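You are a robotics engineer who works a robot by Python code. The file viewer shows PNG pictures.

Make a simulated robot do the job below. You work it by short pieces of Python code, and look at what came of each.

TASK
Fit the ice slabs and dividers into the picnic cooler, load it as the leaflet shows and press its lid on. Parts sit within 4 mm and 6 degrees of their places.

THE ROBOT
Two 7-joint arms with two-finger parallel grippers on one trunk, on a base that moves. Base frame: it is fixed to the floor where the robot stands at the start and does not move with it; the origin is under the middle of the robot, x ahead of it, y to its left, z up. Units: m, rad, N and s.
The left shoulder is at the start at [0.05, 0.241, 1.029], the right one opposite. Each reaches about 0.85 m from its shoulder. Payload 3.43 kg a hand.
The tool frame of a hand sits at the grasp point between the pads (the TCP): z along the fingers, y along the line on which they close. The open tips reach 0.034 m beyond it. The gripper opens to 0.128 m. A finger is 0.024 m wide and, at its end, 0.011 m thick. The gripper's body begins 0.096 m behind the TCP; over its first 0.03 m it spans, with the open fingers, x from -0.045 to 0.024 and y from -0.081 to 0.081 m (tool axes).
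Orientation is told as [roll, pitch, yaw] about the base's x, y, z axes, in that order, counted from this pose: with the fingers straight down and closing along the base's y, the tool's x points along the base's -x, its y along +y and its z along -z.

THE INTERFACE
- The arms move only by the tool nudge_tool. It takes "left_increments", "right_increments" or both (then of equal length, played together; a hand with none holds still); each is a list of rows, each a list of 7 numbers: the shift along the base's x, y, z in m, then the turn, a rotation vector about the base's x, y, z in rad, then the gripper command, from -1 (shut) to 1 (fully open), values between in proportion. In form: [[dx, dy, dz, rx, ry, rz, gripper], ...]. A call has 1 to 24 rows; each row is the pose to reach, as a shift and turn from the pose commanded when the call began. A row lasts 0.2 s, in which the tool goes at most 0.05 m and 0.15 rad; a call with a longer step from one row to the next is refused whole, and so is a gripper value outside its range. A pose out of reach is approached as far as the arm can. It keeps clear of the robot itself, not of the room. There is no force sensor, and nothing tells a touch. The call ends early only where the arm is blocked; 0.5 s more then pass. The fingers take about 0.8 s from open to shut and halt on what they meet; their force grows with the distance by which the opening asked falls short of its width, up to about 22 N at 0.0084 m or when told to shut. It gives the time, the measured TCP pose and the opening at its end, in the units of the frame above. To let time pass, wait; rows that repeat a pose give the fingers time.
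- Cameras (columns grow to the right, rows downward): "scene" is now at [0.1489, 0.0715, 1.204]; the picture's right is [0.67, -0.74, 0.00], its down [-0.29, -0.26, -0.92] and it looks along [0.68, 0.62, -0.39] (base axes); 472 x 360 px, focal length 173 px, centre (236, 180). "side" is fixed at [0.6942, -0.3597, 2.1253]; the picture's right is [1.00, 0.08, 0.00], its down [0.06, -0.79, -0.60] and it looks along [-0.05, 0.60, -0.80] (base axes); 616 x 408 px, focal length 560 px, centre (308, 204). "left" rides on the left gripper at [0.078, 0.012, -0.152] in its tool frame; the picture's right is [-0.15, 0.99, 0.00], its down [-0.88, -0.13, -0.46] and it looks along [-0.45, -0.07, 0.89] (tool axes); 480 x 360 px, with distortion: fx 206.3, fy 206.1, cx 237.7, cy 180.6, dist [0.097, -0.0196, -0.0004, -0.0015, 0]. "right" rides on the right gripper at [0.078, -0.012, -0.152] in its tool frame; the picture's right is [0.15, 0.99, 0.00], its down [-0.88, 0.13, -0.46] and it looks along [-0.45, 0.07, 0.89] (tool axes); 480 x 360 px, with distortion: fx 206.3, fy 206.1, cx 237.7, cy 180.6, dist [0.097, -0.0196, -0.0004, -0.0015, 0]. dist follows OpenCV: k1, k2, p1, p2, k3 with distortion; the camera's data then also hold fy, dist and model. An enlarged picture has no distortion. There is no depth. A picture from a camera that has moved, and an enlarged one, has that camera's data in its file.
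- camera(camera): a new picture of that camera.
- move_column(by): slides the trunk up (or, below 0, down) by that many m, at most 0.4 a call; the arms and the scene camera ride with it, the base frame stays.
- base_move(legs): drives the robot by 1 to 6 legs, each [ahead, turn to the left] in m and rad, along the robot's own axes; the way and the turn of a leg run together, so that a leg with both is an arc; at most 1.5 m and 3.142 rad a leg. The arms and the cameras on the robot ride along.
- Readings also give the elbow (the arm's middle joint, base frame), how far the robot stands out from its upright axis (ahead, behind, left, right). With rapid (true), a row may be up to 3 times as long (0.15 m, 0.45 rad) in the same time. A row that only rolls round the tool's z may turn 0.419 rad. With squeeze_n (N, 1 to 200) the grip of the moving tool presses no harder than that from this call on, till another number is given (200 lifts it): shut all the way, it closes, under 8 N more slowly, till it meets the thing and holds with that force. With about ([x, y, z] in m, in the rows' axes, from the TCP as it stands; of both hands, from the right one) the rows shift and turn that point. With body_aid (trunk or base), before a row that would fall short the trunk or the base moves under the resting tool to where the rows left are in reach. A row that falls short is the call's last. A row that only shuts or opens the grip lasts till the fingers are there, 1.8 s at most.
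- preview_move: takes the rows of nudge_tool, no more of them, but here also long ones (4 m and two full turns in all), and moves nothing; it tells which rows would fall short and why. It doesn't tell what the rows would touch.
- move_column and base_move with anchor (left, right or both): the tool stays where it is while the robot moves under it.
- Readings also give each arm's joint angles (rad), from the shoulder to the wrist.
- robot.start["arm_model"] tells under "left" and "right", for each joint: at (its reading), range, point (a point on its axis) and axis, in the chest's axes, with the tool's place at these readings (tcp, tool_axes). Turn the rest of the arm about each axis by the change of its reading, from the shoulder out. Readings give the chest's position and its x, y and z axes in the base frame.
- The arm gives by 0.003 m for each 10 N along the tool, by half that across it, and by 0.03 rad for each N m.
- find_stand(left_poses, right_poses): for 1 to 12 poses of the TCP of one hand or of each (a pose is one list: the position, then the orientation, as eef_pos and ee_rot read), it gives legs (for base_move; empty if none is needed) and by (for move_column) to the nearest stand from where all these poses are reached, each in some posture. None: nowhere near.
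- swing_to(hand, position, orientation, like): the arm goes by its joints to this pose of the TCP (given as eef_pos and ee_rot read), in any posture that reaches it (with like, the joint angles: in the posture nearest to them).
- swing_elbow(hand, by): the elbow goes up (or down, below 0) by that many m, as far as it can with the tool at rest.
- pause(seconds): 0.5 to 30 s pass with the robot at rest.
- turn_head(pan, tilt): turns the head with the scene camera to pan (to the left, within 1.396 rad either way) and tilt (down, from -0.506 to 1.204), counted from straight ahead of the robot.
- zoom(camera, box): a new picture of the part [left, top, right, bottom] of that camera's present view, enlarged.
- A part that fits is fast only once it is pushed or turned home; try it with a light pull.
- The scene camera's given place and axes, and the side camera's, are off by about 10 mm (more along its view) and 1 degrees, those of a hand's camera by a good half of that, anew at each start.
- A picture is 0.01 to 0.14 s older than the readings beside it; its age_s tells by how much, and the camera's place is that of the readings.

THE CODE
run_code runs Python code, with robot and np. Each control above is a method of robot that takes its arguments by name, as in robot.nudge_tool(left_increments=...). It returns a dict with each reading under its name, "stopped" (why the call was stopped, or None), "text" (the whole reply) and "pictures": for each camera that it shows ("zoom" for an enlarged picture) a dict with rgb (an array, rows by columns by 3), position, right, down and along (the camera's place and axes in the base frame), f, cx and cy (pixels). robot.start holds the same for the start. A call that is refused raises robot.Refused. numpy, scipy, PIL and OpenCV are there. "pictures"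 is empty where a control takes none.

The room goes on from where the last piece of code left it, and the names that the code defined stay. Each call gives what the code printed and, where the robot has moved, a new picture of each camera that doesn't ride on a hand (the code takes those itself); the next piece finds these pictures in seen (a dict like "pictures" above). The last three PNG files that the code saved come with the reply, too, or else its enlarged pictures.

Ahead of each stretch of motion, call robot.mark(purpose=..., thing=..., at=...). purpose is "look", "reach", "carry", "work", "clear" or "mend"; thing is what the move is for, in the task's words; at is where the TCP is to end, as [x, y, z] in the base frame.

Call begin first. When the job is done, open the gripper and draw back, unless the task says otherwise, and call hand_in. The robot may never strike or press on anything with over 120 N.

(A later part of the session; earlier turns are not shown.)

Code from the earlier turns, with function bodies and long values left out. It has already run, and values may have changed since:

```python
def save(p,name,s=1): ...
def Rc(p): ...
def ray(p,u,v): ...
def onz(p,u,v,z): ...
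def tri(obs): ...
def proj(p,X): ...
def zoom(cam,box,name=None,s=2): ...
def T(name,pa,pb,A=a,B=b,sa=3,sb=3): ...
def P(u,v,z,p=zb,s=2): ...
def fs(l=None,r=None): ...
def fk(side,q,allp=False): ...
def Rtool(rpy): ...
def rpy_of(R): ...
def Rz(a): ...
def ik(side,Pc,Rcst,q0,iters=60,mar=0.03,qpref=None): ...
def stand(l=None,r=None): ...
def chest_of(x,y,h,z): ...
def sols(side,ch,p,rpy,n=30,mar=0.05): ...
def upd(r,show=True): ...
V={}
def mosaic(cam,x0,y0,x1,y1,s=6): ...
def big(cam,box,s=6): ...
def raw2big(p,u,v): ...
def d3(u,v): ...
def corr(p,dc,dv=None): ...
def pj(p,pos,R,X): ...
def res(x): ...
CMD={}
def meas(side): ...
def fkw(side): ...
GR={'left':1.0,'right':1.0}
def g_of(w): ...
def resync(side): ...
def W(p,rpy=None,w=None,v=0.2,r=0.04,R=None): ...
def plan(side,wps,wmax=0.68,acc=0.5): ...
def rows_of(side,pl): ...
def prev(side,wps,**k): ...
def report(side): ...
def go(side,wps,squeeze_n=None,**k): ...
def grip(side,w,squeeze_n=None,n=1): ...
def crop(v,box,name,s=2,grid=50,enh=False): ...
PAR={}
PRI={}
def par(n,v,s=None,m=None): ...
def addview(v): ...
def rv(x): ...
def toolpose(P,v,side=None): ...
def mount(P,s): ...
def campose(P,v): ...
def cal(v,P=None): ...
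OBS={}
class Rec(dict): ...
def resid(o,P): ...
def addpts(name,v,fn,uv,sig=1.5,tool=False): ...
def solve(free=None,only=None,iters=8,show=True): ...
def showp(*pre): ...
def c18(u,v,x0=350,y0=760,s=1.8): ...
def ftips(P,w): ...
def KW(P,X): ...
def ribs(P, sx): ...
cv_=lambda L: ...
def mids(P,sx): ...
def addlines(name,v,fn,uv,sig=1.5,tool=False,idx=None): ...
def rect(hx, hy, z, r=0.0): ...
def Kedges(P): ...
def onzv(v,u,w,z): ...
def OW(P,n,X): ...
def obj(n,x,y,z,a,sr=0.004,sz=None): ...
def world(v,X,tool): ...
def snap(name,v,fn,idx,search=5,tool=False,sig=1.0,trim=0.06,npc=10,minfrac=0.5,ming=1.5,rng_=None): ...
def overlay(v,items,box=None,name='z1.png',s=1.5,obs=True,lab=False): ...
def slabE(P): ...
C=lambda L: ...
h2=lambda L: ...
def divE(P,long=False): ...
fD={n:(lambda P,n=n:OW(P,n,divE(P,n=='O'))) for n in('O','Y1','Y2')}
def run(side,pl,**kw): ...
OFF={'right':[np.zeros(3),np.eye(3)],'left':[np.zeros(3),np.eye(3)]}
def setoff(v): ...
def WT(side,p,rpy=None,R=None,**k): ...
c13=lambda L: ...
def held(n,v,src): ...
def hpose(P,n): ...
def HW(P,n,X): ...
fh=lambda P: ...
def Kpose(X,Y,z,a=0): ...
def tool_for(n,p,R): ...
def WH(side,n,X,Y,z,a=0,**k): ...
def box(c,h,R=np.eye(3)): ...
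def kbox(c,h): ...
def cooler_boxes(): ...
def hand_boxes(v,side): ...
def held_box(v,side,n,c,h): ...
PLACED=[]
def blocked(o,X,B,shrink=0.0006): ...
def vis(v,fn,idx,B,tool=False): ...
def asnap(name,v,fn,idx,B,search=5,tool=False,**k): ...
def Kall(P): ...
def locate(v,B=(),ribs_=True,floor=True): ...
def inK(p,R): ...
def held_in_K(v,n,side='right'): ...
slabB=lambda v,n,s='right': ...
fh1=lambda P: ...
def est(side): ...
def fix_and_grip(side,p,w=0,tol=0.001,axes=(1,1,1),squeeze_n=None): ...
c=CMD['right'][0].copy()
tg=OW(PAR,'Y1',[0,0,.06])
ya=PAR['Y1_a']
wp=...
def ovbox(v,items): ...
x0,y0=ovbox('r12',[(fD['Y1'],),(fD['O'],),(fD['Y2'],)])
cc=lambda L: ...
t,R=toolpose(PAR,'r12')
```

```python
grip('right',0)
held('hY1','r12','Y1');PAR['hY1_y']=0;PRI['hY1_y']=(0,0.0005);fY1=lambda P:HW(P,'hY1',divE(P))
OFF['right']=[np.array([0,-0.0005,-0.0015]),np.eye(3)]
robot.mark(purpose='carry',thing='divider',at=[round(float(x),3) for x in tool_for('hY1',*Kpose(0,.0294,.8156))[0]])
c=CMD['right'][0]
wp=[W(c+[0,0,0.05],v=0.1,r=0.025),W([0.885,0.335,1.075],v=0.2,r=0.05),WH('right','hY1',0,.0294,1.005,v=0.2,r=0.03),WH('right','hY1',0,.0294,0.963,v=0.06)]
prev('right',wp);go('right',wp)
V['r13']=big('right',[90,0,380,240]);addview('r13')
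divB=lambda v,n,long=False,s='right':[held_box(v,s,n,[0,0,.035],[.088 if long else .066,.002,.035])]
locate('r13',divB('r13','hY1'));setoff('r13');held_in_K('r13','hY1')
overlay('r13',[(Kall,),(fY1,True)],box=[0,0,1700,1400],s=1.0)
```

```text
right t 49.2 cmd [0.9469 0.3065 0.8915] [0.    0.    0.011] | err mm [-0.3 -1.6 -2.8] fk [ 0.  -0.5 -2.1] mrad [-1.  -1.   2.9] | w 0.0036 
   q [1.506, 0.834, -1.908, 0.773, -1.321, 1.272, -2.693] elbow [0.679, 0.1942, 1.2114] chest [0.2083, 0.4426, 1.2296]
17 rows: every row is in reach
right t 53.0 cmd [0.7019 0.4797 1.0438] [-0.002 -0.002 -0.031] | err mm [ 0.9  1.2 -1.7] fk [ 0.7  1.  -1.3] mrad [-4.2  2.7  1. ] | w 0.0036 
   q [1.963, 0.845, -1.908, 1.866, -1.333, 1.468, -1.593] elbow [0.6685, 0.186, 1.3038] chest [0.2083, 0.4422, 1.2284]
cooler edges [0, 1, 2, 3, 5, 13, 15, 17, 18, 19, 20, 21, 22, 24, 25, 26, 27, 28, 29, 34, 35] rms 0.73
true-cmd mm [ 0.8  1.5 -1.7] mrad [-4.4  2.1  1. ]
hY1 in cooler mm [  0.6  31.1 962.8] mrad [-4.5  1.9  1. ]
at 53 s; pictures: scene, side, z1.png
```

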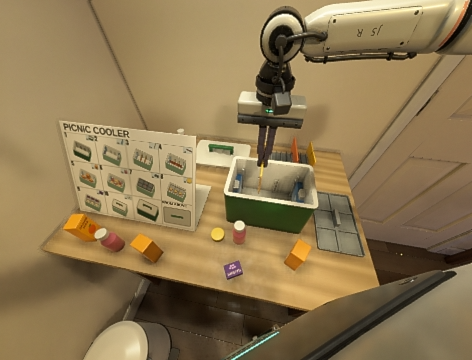

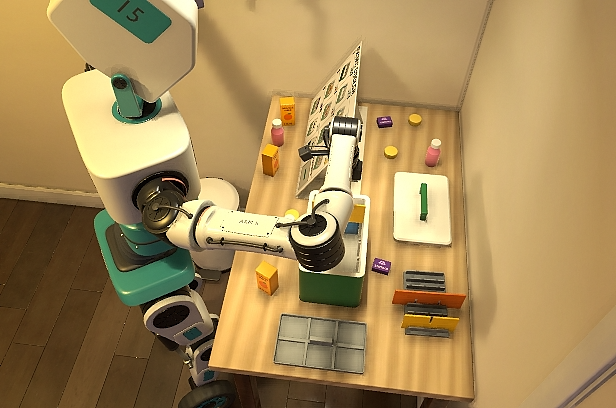

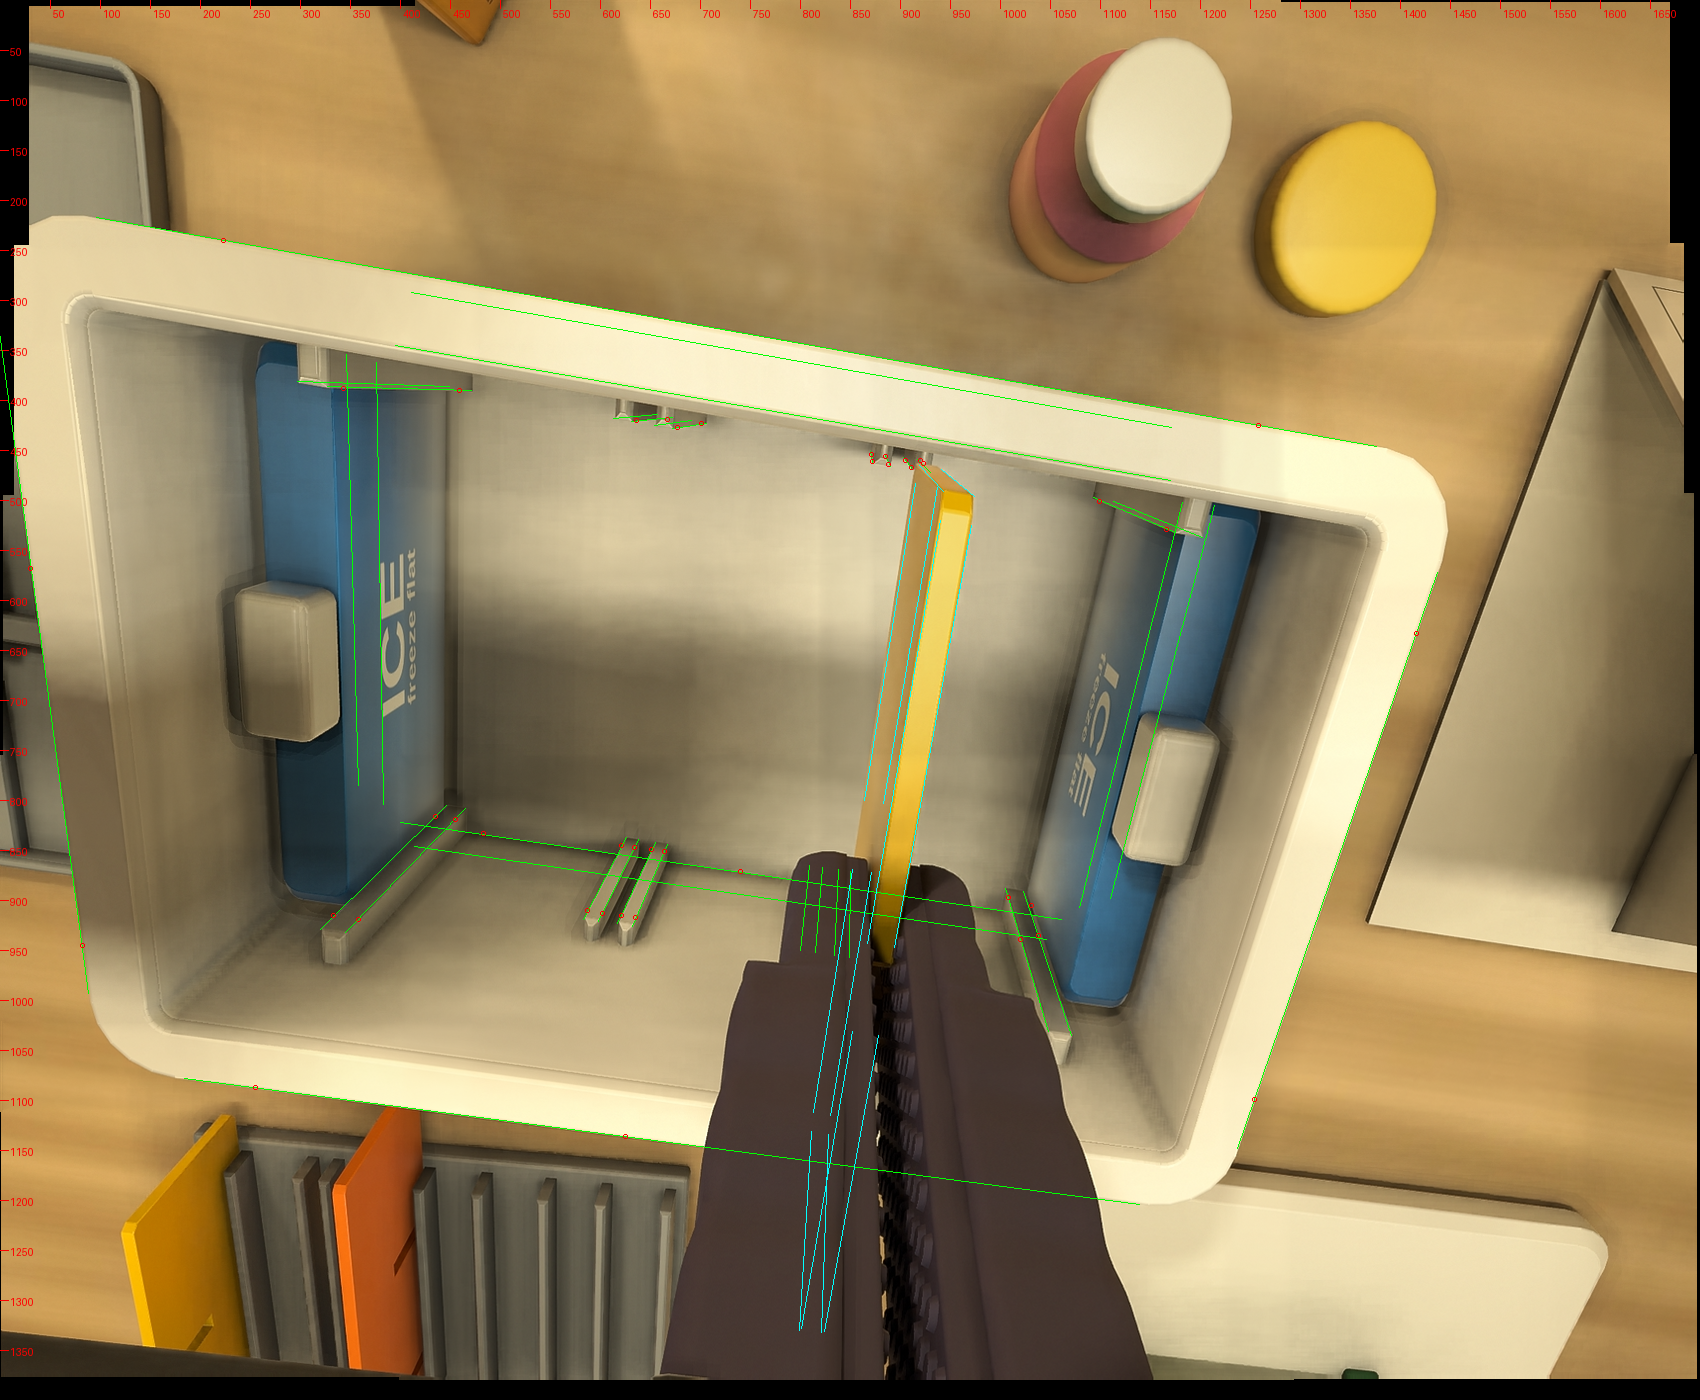

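```python
def fit_held(v,n,fn,idx,side='right',srch=(8,3)):
    B=hand_boxes(v,side)+cooler_boxes()+[f() for f in PLACED];tool=True if V[v]['cam']==side else side
    for s_ in srch:
        I=asnap(n+'@'+v,v,fn,idx,B,s_,tool)
        if I: solve(free=lambda k:k.startswith(n+'_'),only=lambda m:m.startswith(n+'@'),show=False)
    print(n,'edges',I,resid(OBS[n+'@'+v],PAR).round(1) if I else '');showp(n+'_')
fit_held('r13','hY1',fY1,[0,2,4,10])
solve(show=False);setoff('r13');held_in_K('r13','hY1');showp('K_x','K_y','K_a','K_z')
wp=[WH('right','hY1',0,.0294,0.956,v=0.03,r=0.002),WH('right','hY1',0,.0294,0.8915,v=0.06)]
go('right',wp)
V['r14']=big('right',[70,0,400,240]);addview('r14');locate('r14',divB('r14','hY1'));setoff('r14');held_in_K('r14','hY1')
overlay('r14',[(Kall,),(fY1,True)],box=[0,0,1900,1400],s=1.0)
V['s14']=big('scene',[225,145,303,205]);addview('s14');save(V['s14'],'z2.png',2.5)
```

```text
hY1 edges [0, 2, 4, 10] [-0.5 -0.5  0.3  0.7 -0.2 -0.1  0.  -0. ]
hY1_x=1.1±0.2, hY1_y=-0.3±0.2, hY1_z=78.4±2.5, hY1_rx=-5.2±2.5, hY1_ry=1.1±4.6, hY1_a=6.0±2.9
true-cmd mm [ 0.9  1.5 -1.7] mrad [-4.3  2.3  0.9]
hY1 in cooler mm [  0.4  30.8 963.4] mrad [-9.7  3.   6.7]
K_x=700.2±0.3
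K_y=449.6±0.3, K_yt=89.7±0.1, K_yc=29.5±0.1
K_a=-35.9±1.1, K_ax=80.1±0.1, K_ay=125.2±0.2
K_z=799.1±0.9, K_zf=14.5±0.7
right t 55.0 cmd [0.7012 0.4775 0.9719] [ 0.008 -0.005 -0.038] | err mm [ 0.4 -2.2 -1. ] fk [ 0.  -0.3 -0.5] mrad [ 2.1  1.4 -1.2] | w 0.0036 
   q [1.847, 0.86, -1.986, 1.906, -1.47, 1.311, -1.555] elbow [0.673, 0.1822, 1.2804] chest [0.2084, 0.4423, 1.2282]
cooler edges [0, 3, 5, 13, 15, 17, 18, 19, 22, 24, 25, 26, 27, 28, 29, 35] rms 0.6
true-cmd mm [ 0.2 -0.9 -1.6] mrad [2.3 1.3 0.1]
hY1 in cooler mm [ -0.5  27.5 891.5] mrad [ 6.7 -0.8 -0.8]
at 55 s; pictures: scene, side, z1.png, z2.png
```

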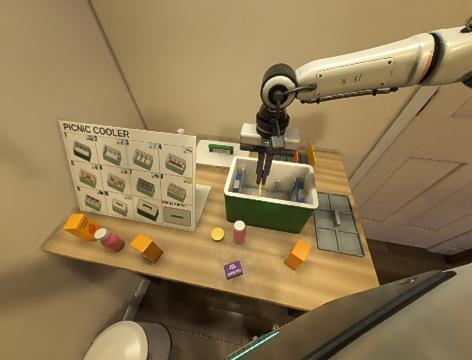

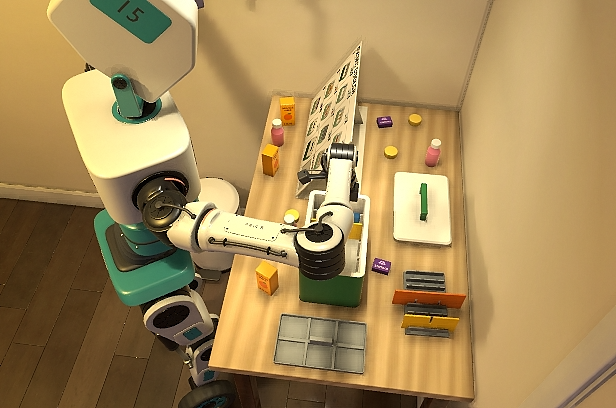

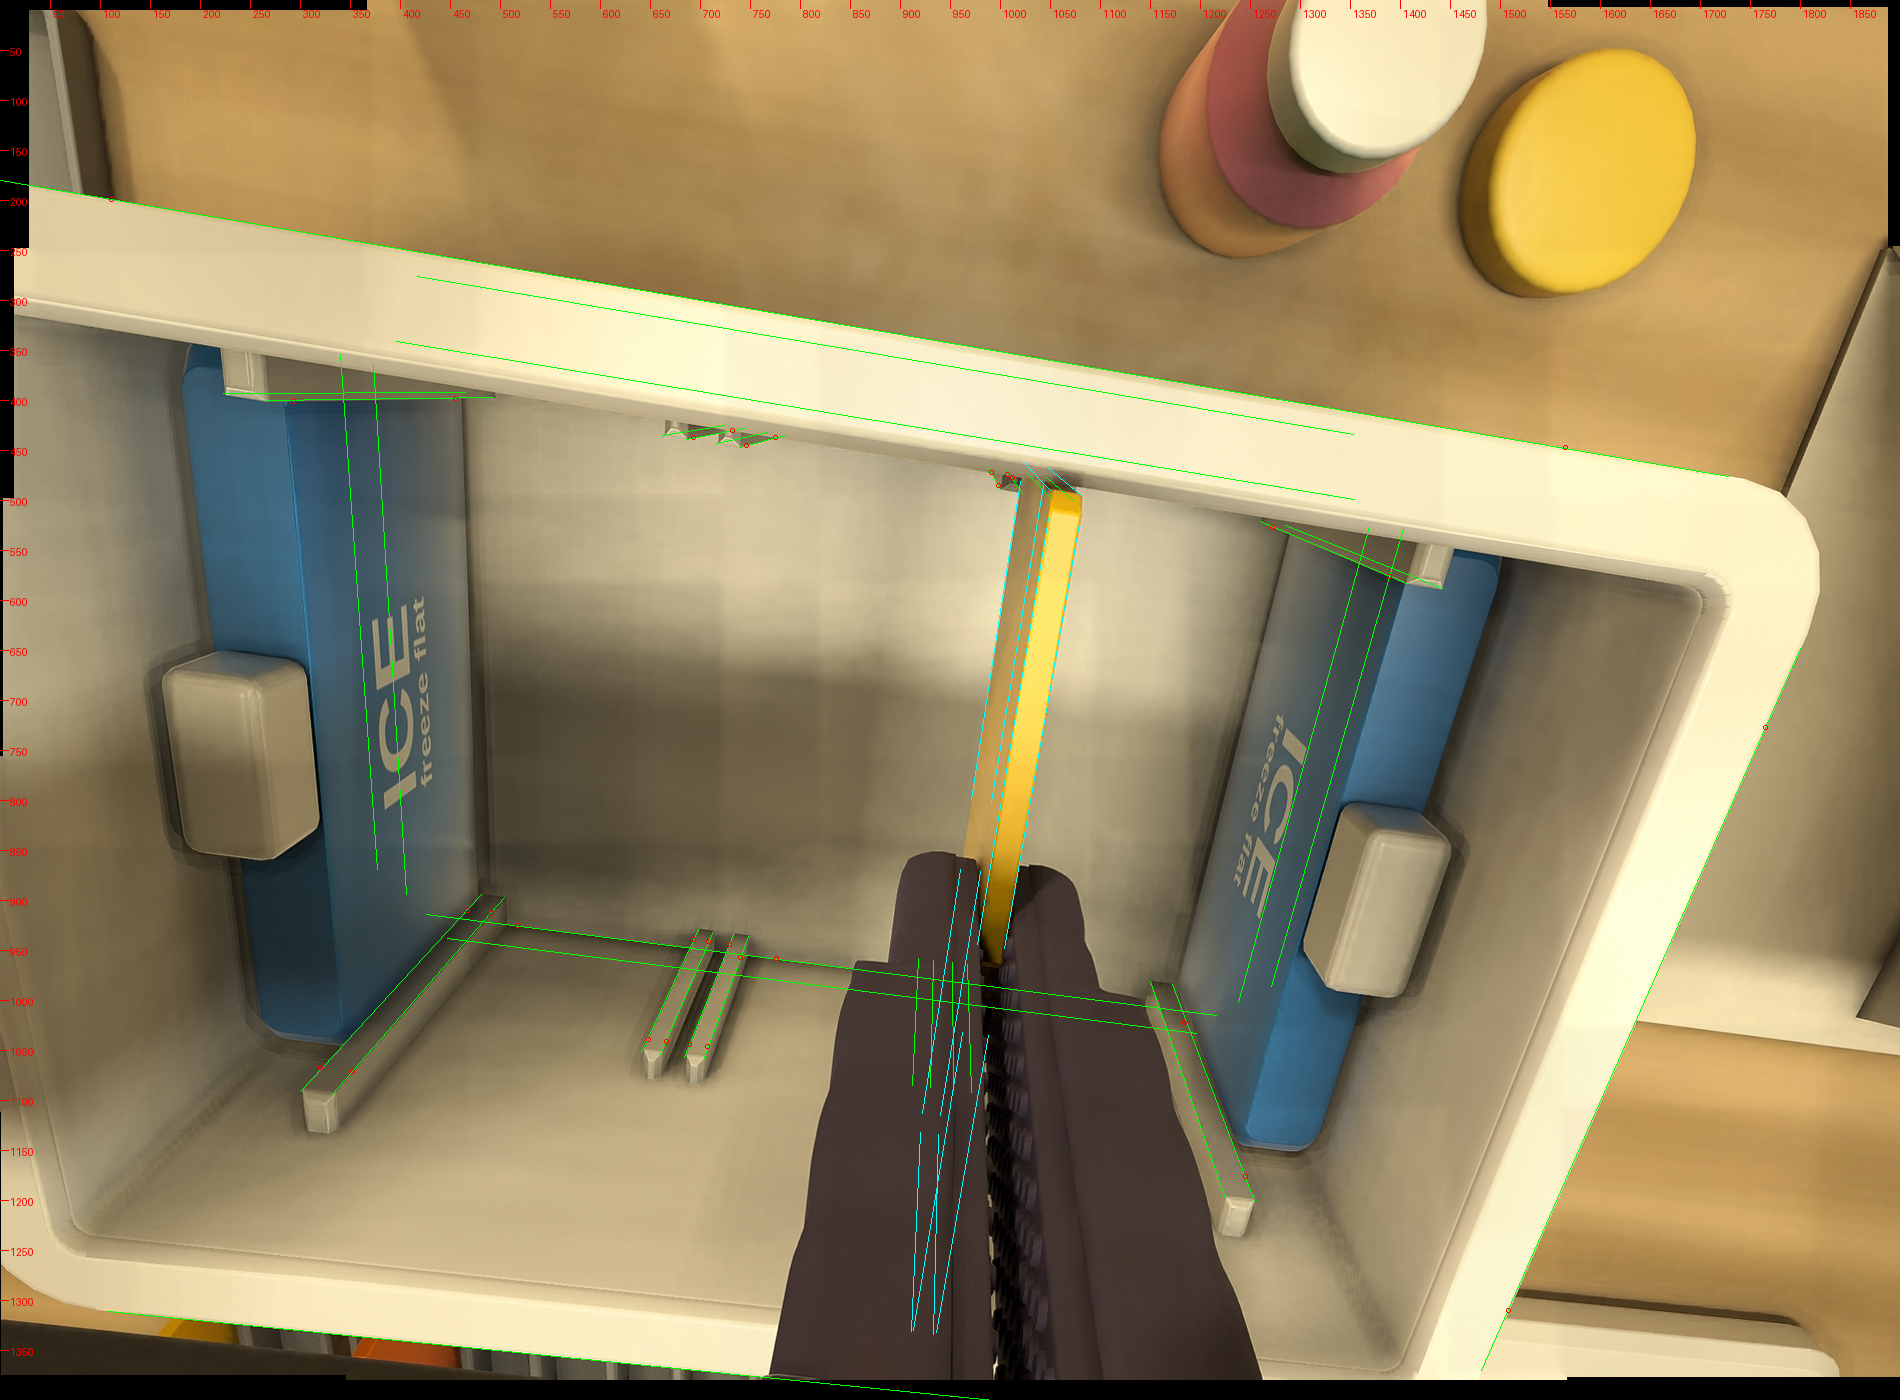

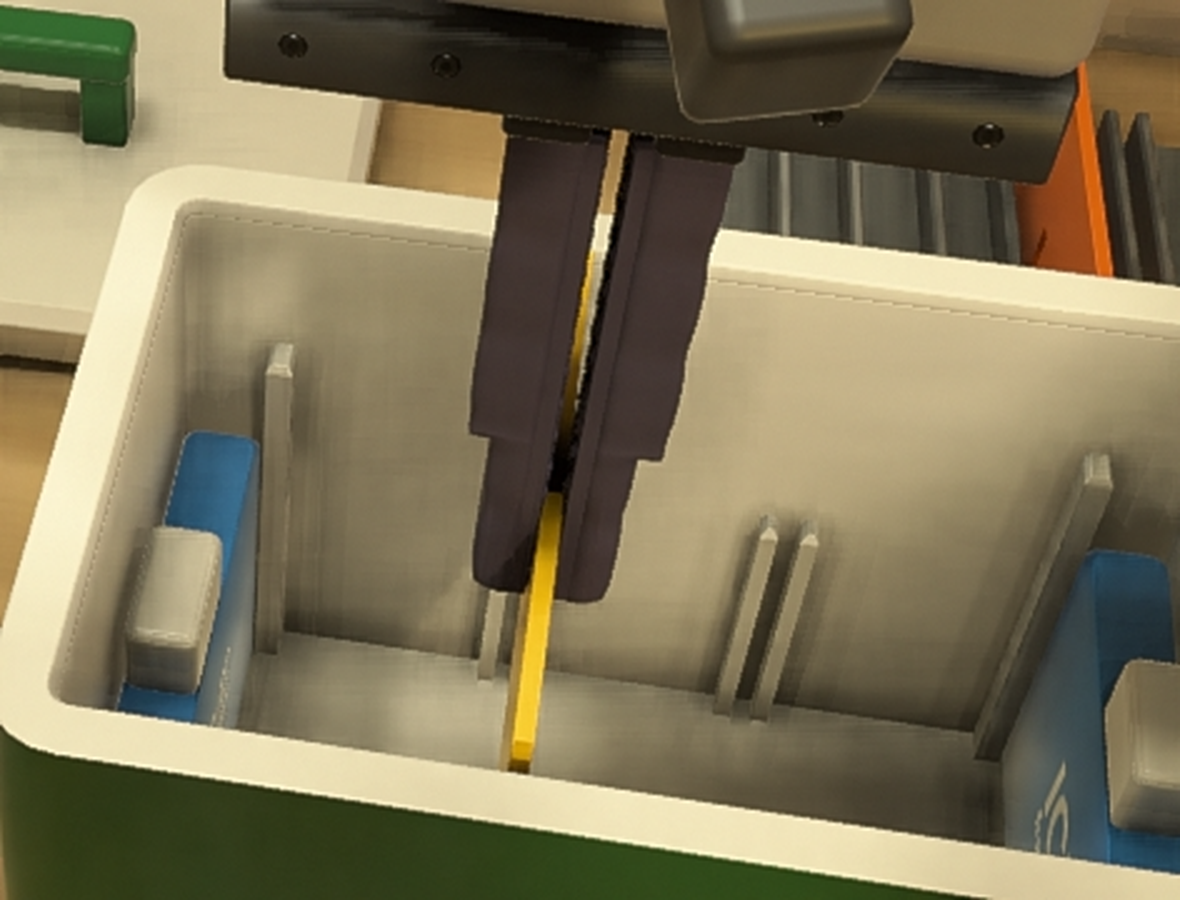

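```python
go('right',[WH('right','hY1',0,.0295,0.8895,v=0.02)])
V['r15']=big('right',[70,40,400,240]);addview('r15');locate('r15',divB('r15','hY1'));setoff('r15');held_in_K('r15','hY1')
V['s15']=big('scene',[225,145,303,205]);addview('s15');locate('s15',divB('s15','hY1'));held_in_K('s15','hY1')
overlay('s15',[(Kall,),(fY1,'right')],box=[0,0,472,360],s=3)
```

```text
right t 55.7 cmd [0.7019 0.48   0.9699] [ 0.001 -0.004 -0.037] | err mm [ 0.6 -0.9 -1.7] fk [-0.2 -0.6 -1.3] mrad [-1.3 -2.2 -1.1] | w 0.0036 
   q [1.84, 0.843, -1.988, 1.892, -1.47, 1.314, -1.552] elbow [0.6749, 0.1889, 1.2769] chest [0.2084, 0.4424, 1.2282]
cooler edges [0, 3, 5, 13, 15, 17, 18, 19, 22, 24, 25, 26, 27, 28, 29, 35] rms 0.65
true-cmd mm [ 0.2 -0.4 -1.7] mrad [-1.3 -0.9 -1.7]
hY1 in cooler mm [  0.2  29.7 889.4] mrad [-3.5 -2.3 -1.8]
cooler edges [0, 1, 3, 5, 24, 25, 26, 27, 28, 29, 30, 32, 33, 34, 35] rms 0.81
hY1 in cooler mm [  0.7  29.3 889.4] mrad [-3.5 -3.6 -1.2]
at 56 s; pictures: scene, side, z1.png
```

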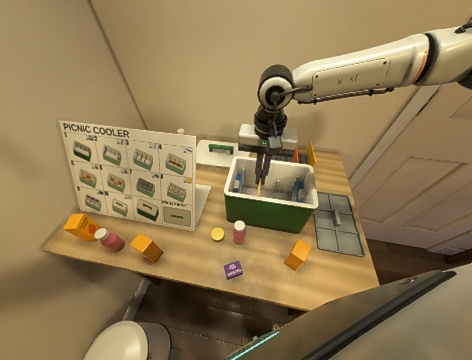

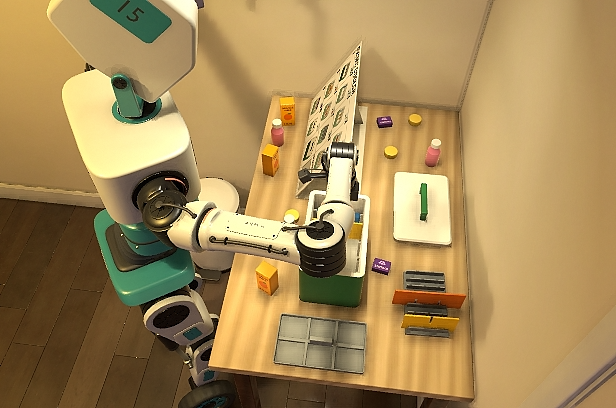

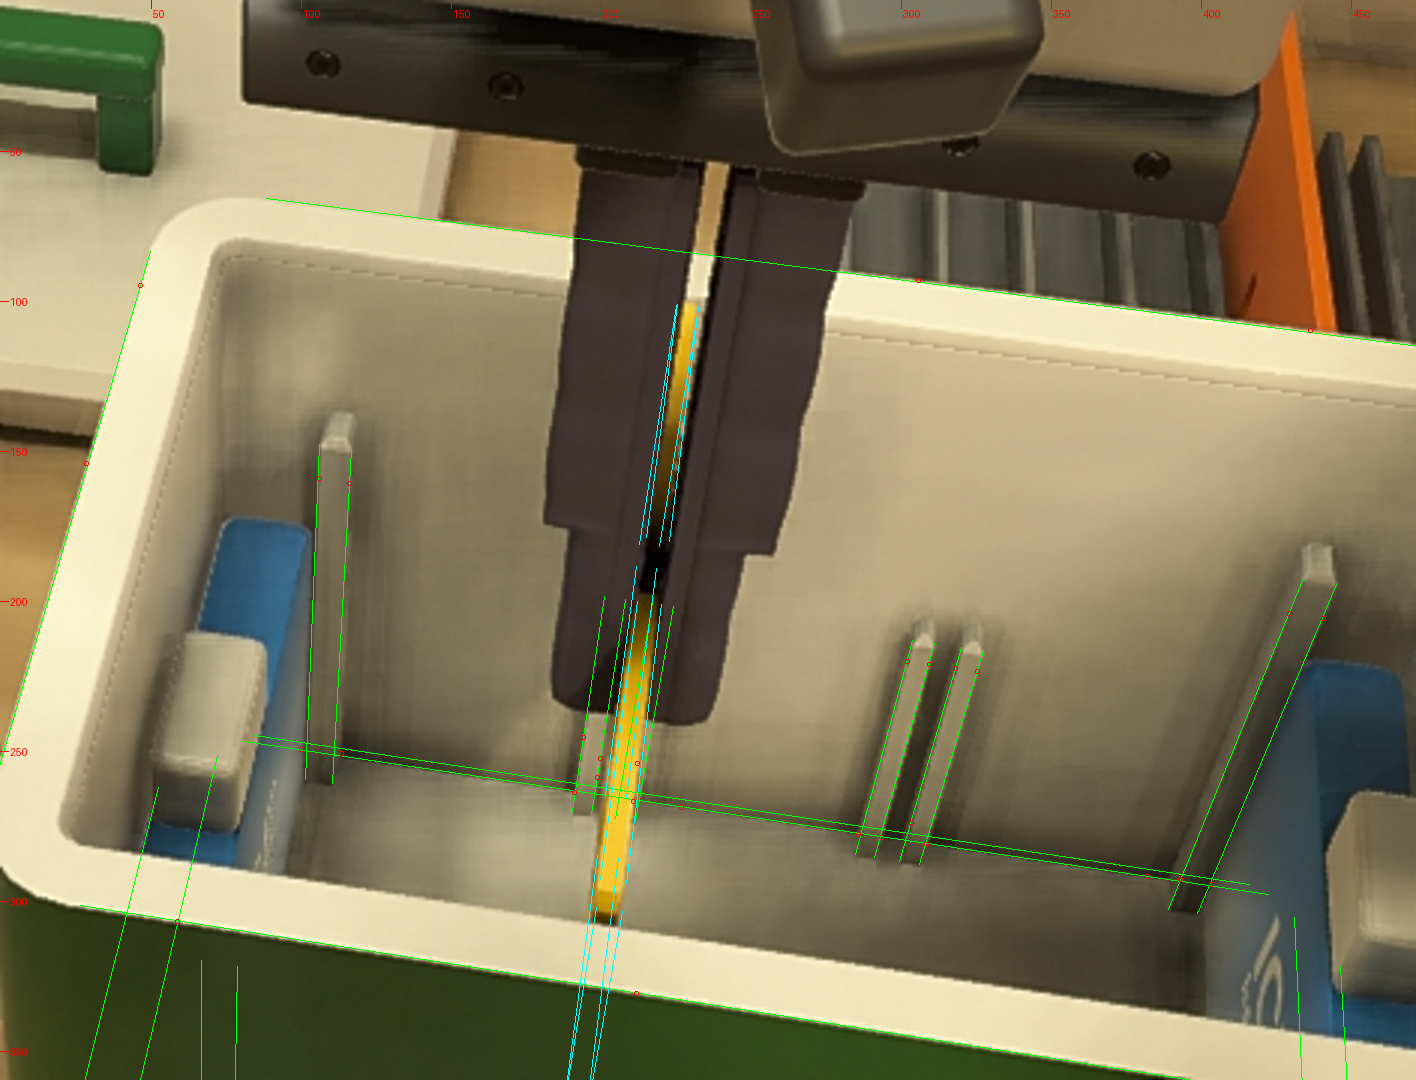

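```python
def lag(side): return est(side)[0]-CMD[side][0]-OFF[side][0]
c=CMD['right'][0].copy()
go('right',[W(c+[0,0,-0.010],v=0.025)]);print('lag',lag('right')*1e3)
if lag('right')[2]<0.002:
    zf=PAR['K_z']+PAR['K_zf'];print(zf)
    go('right',[W(c+[0,0,zf+0.008-0.8894],v=0.06),W(c+[0,0,zf-0.0025-0.8894],v=0.025)]);print('lag',lag('right')*1e3)
V['r16']=big('right',[70,40,400,240]);addview('r16');locate('r16',divB('r16','hY1'));setoff('r16');held_in_K('r16','hY1')
overlay('r16',[(Kall,),(fY1,True)],box=[0,0,1900,1200],s=1.0)
```

```text
right t 56.6 cmd [0.7019 0.48   0.9599] [ 0.001 -0.004 -0.037] | err mm [ 0.5  0.6 -0.7] fk [ 1.5 -0.4  0.6] mrad [-1.2 -0.2 -1.1] | w 0.0036 
   q [1.822, 0.84, -1.993, 1.883, -1.484, 1.299, -1.552] elbow [0.6769, 0.1916, 1.2731] chest [0.2083, 0.4422, 1.2282]
lag [0.7026 0.6166 1.5309]
0.8136529502371744
right t 58.5 cmd [0.7019 0.48   0.8916] [ 0.001 -0.004 -0.037] | err mm [-0.2 -1.3  1.1] fk [ 1.1 -1.7  2.3] mrad [ 1.9  1.7 -0.1] | w 0.0036 
   q [1.705, 0.805, -2.063, 1.843, -1.59, 1.164, -1.531] elbow [0.6811, 0.2057, 1.2472] chest [0.2088, 0.4418, 1.2272]
lag [ 0.1329 -1.0266  3.2946]
cooler edges [0, 5, 13, 22, 24, 25, 26, 27, 28, 29, 35] rms 0.46
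true-cmd mm [-0.1 -0.8  2.2] mrad [ 1.6  1.7 -0.2]
hY1 in cooler mm [ -0.3  29.5 815. ] mrad [-0.7  0.4 -0.4]
at 58 s; pictures: scene, side, z1.png
```

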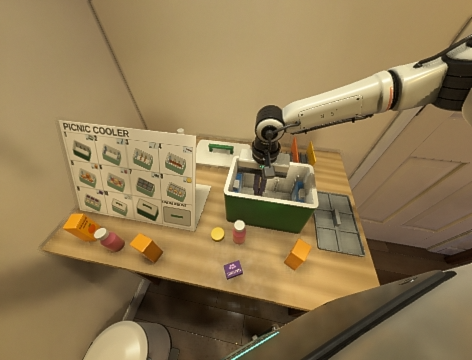

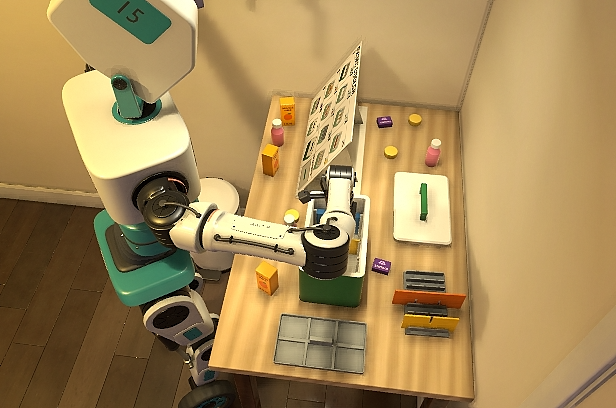

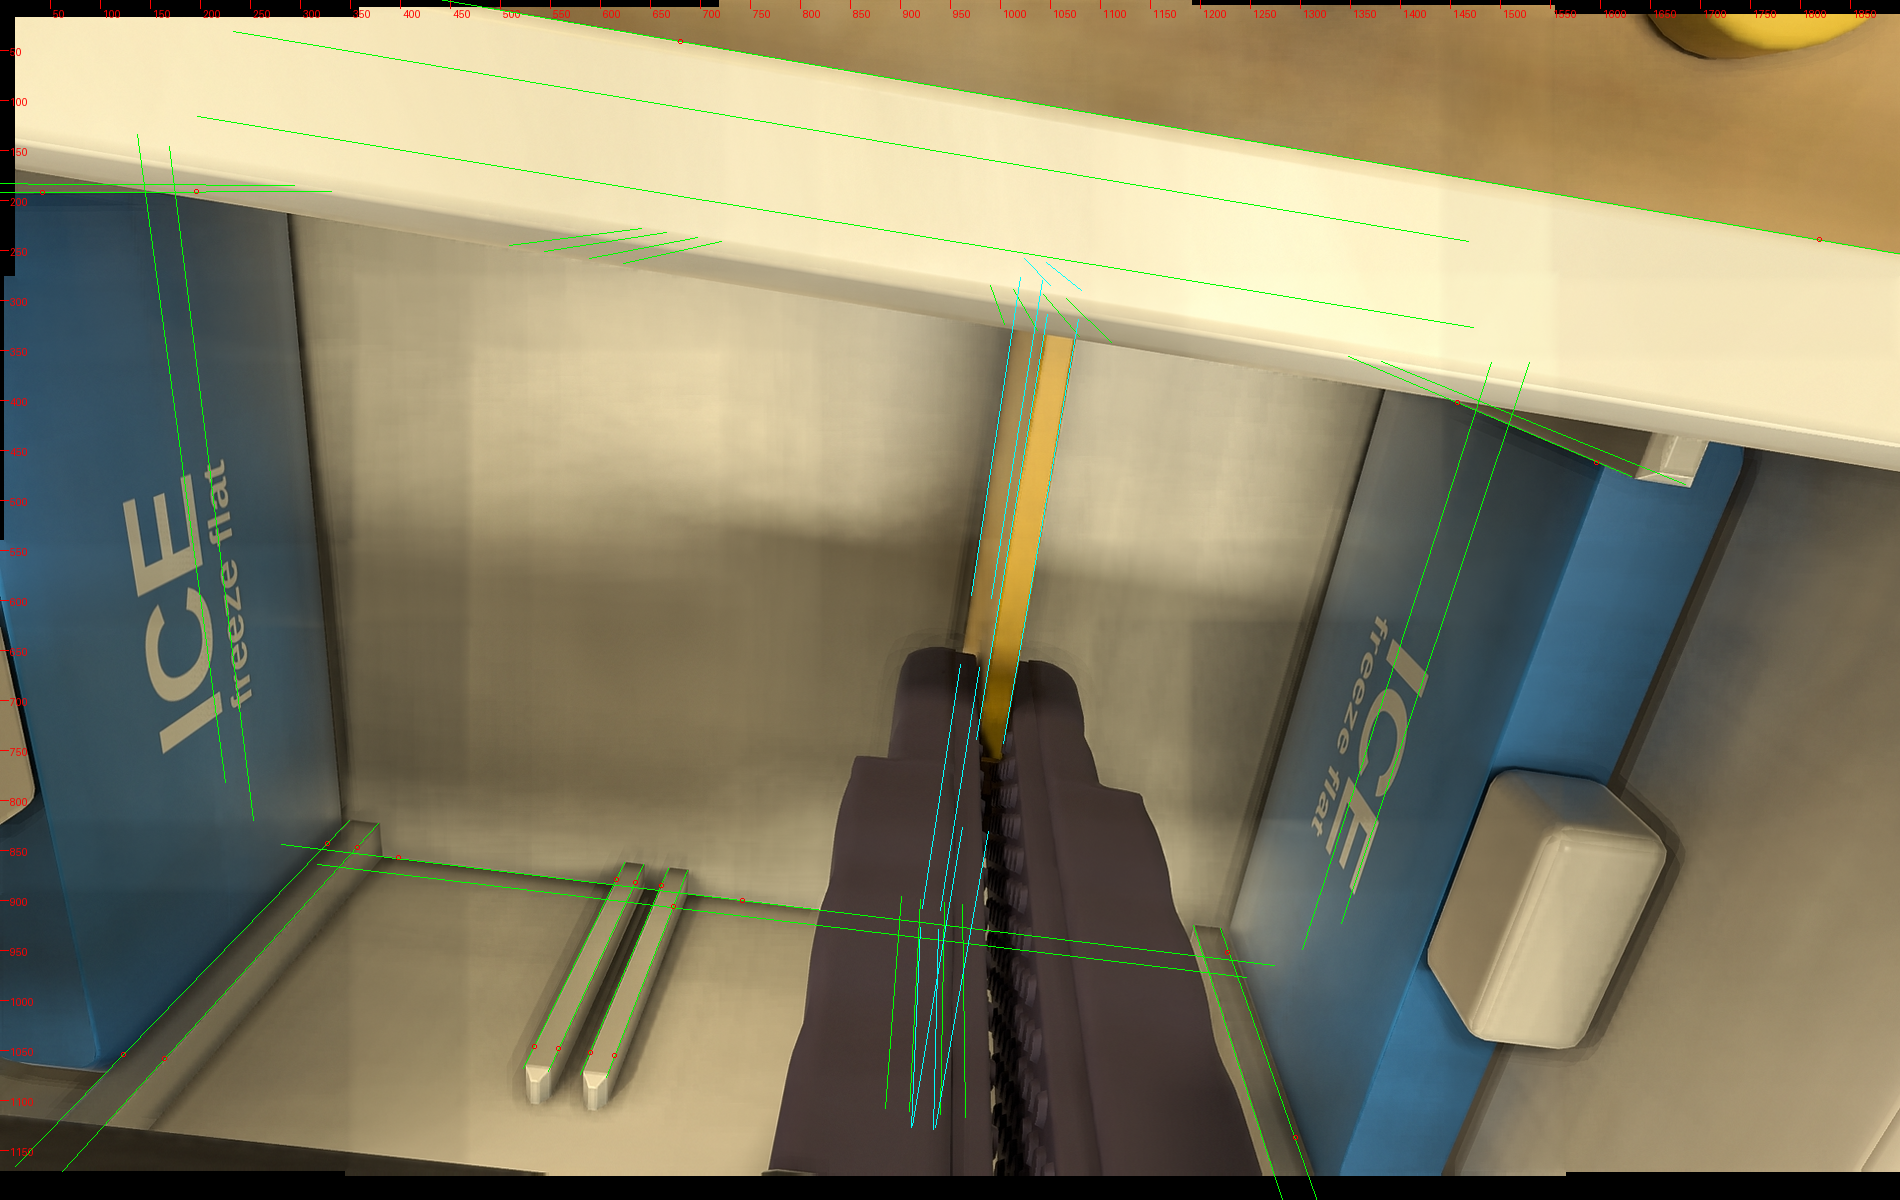

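```python
PLACED.append(lambda:kbox([0,.0295,PAR['K_zf']+.035],[.066,.002,.035]))
robot.mark(purpose='clear',thing='divider',at=[0.70,0.48,1.02])
grip('right',0.021)
c=CMD['right'][0].copy();OFF['right']=[np.array([0.0003,-0.001,-0.002]),np.eye(3)]
tg=OW(PAR,'Y2',[0,0,.06]);tg[2]=0.889;ya=PAR['Y2_a'];print(tg,ya)
robot.mark(purpose='reach',thing='divider',at=[round(float(x),3) for x in tg])
wp=[W(c+[0,0,0.035],v=0.1,r=0.004),W(c+[0,-0.005,0.145],v=0.2,r=0.03),WT('right',[tg[0]-0.02,tg[1]+0.01,1.005],[0,0,ya],v=0.22,r=0.05),WT('right',tg+[0,0,0.04],v=0.15,r=0.01),WT('right',tg,v=0.06)]
prev('right',wp);go('right',wp)
V['r17']=big('right',[150,40,335,235]);addview('r17')
B=hand_boxes('r17','right')
for srch in(14,4):
    print(asnap('Y2@r17','r17',fD['Y2'],[0,2,4,8],B,srch),asnap('O@r17','r17',fD['O'],[0,2,8],B,srch))
    solve(free=lambda k:k.startswith('v_r17'),show=False)
setoff('r17');t,R=toolpose(PAR,'r17');print('divider mid in tool',R.T@(OW(PAR,'Y2',[0,0,.06])-t))
overlay('r17',[(fD['Y2'],),(fD['O'],)],s=1.3,box=[200,50,1100,1150])
```

```text
right t 59.3 cmd [0.7019 0.48   0.8916] [ 0.001 -0.004 -0.037] | err mm [ 0.2 -3.3 -0.8] fk [ 0.3 -2.4  0.3] mrad [ 2.8 -0.4 -1.1] | w 0.0213 
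   q [1.702, 0.806, -2.065, 1.845, -1.593, 1.161, -1.531] elbow [0.6839, 0.2006, 1.2433] chest [0.209, 0.4419, 1.227]
[0.9471 0.2729 0.889 ] 0.011814402980477113
19 rows: every row is in reach
right t 63.5 cmd [0.9468 0.2739 0.891 ] [0.    0.    0.012] | err mm [0.3 0.  1. ] fk [1.  0.7 0.2] mrad [ 0.  -1.   0.2] | w 0.0213 
   q [1.534, 0.895, -1.955, 0.796, -1.292, 1.262, -2.742] elbow [0.6746, 0.1757, 1.2119] chest [0.2093, 0.4423, 1.2279]
[0, 2, 4, 8] [0, 2, 8]
[0, 2, 4, 8] [0, 2, 8]
true-cmd mm [ 0.7 -0.8 -0.2] mrad [-1.2 -0.7  1.5]
divider mid in tool [ 0.0004 -0.0002  0.0215]
at 63 s; pictures: scene, side, z1.png
```

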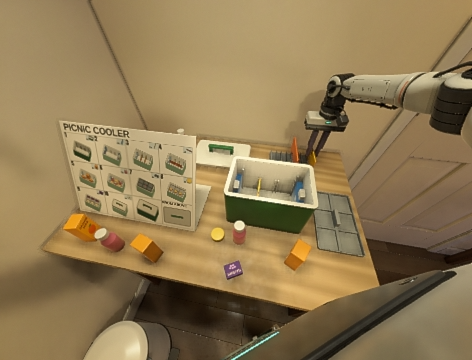

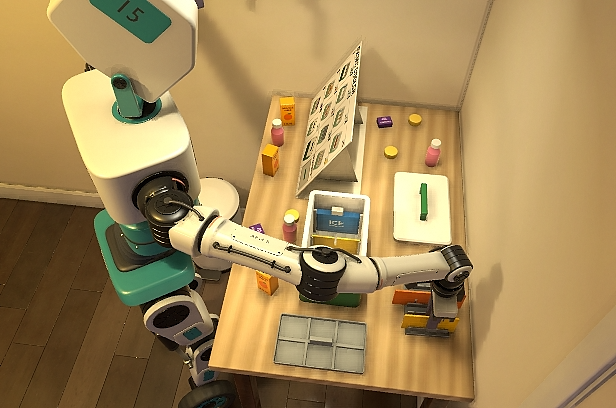

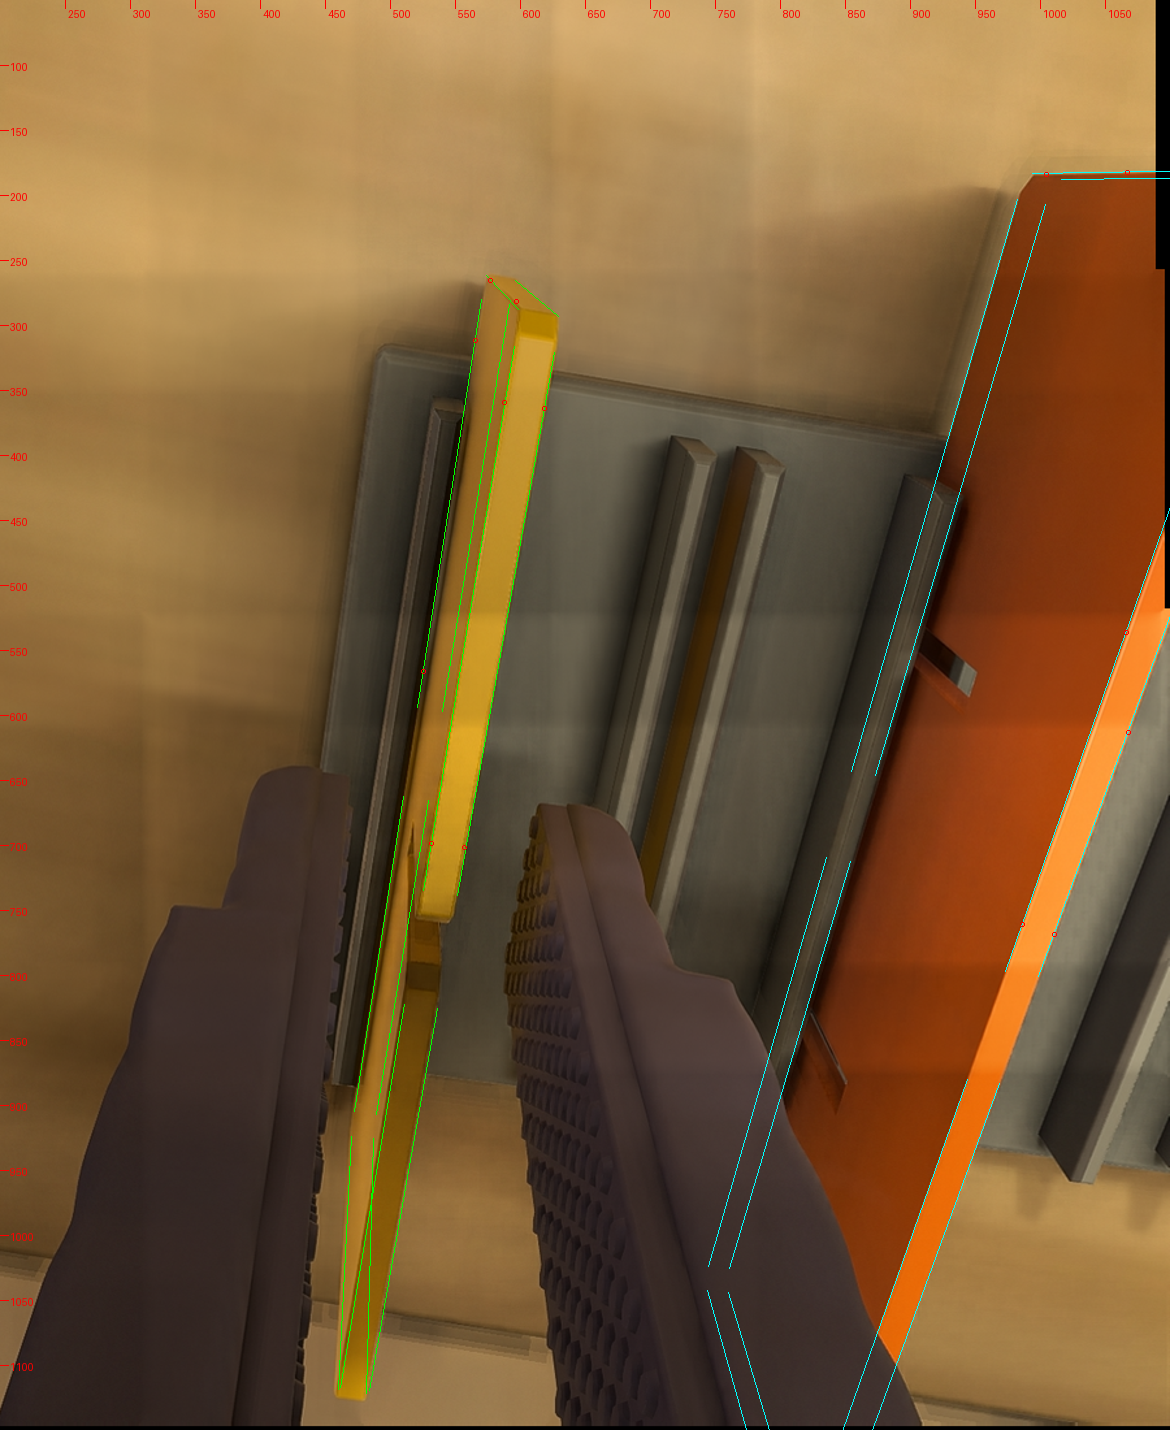

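```python
grip('right',0)
def held_div(n,v,src):
    held(n,v,src);PAR[n+'_y']=0;PRI[n+'_y']=(0,0.0005);PRI[n+'_z']=(PAR[n+'_z'],0.0006);PRI[n+'_x']=(PAR[n+'_x'],0.0006)
    for k in('rx','ry','a'): PRI[n+'_'+k]=(0,0.008)
held_div('hY2','r17','Y2');fY2=lambda P:HW(P,'hY2',divE(P))
OFF['right']=[np.array([0.0002,0.0,-0.0015]),np.eye(3)]
robot.mark(purpose='carry',thing='divider',at=[round(float(x),3) for x in tool_for('hY2',*Kpose(0,-.0295,.814))[0]])
c=CMD['right'][0]
wp=[W(c+[0,0,0.06],v=0.1,r=0.015),W([0.885,0.295,1.075],v=0.2,r=0.05),WH('right','hY2',0,-.0295,1.005,v=0.2,r=0.03),WH('right','hY2',0,-.0295,0.963,v=0.06)]
prev('right',wp);go('right',wp)
V['r18']=big('right',[90,30,400,240]);addview('r18')
locate('r18',divB('r18','hY2'));fit_held('r18','hY2',fY2,[0,2,4,10]);setoff('r18');held_in_K('r18','hY2')
overlay('r18',[(Kall,),(fY2,True)],s=1.0)
```

```text
right t 64.0 cmd [0.9468 0.2739 0.891 ] [0.    0.    0.012] | err mm [ 0.1 -1.9  0. ] fk [ 1.  -0.5  0.2] mrad [ 2.  -1.   0.2] | w 0.0034 
   q [1.534, 0.897, -1.955, 0.796, -1.292, 1.262, -2.745] elbow [0.6765, 0.1754, 1.2141] chest [0.2093, 0.4422, 1.2279]
17 rows: every row is in reach
right t 67.9 cmd [0.6993 0.42   1.046 ] [ 0.002 -0.    -0.034] | err mm [-0.   1.8  0.6] fk [ 1.3  0.4 -0. ] mrad [ 1.  -1.5  3.5] | w 0.0032 
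   q [2.026, 1.051, -1.937, 2.005, -1.356, 1.508, -1.649] elbow [0.6458, 0.1249, 1.2967] chest [0.2094, 0.4422, 1.2275]
cooler edges [0, 1, 2, 3, 5, 13, 14, 15, 16, 18, 21, 22, 24, 25, 31, 34, 35] rms 0.64
hY2 edges [0, 2, 4, 10] [-0.3 -0.6  0.4  0.7 -0.2 -0.1 -0.2  0.1]
hY2_x=0.6±0.2, hY2_y=-0.2±0.2, hY2_z=81.5±0.6, hY2_rx=-2.3±2.0, hY2_ry=1.6±3.9, hY2_a=2.2±2.7
true-cmd mm [0.3 0.8 0.4] mrad [ 0.4 -1.1  2.4]
hY2 in cooler mm [ -0.1 -28.9 964.9] mrad [-1.9  0.5  4.6]
at 68 s; pictures: scene, side, z1.png
```

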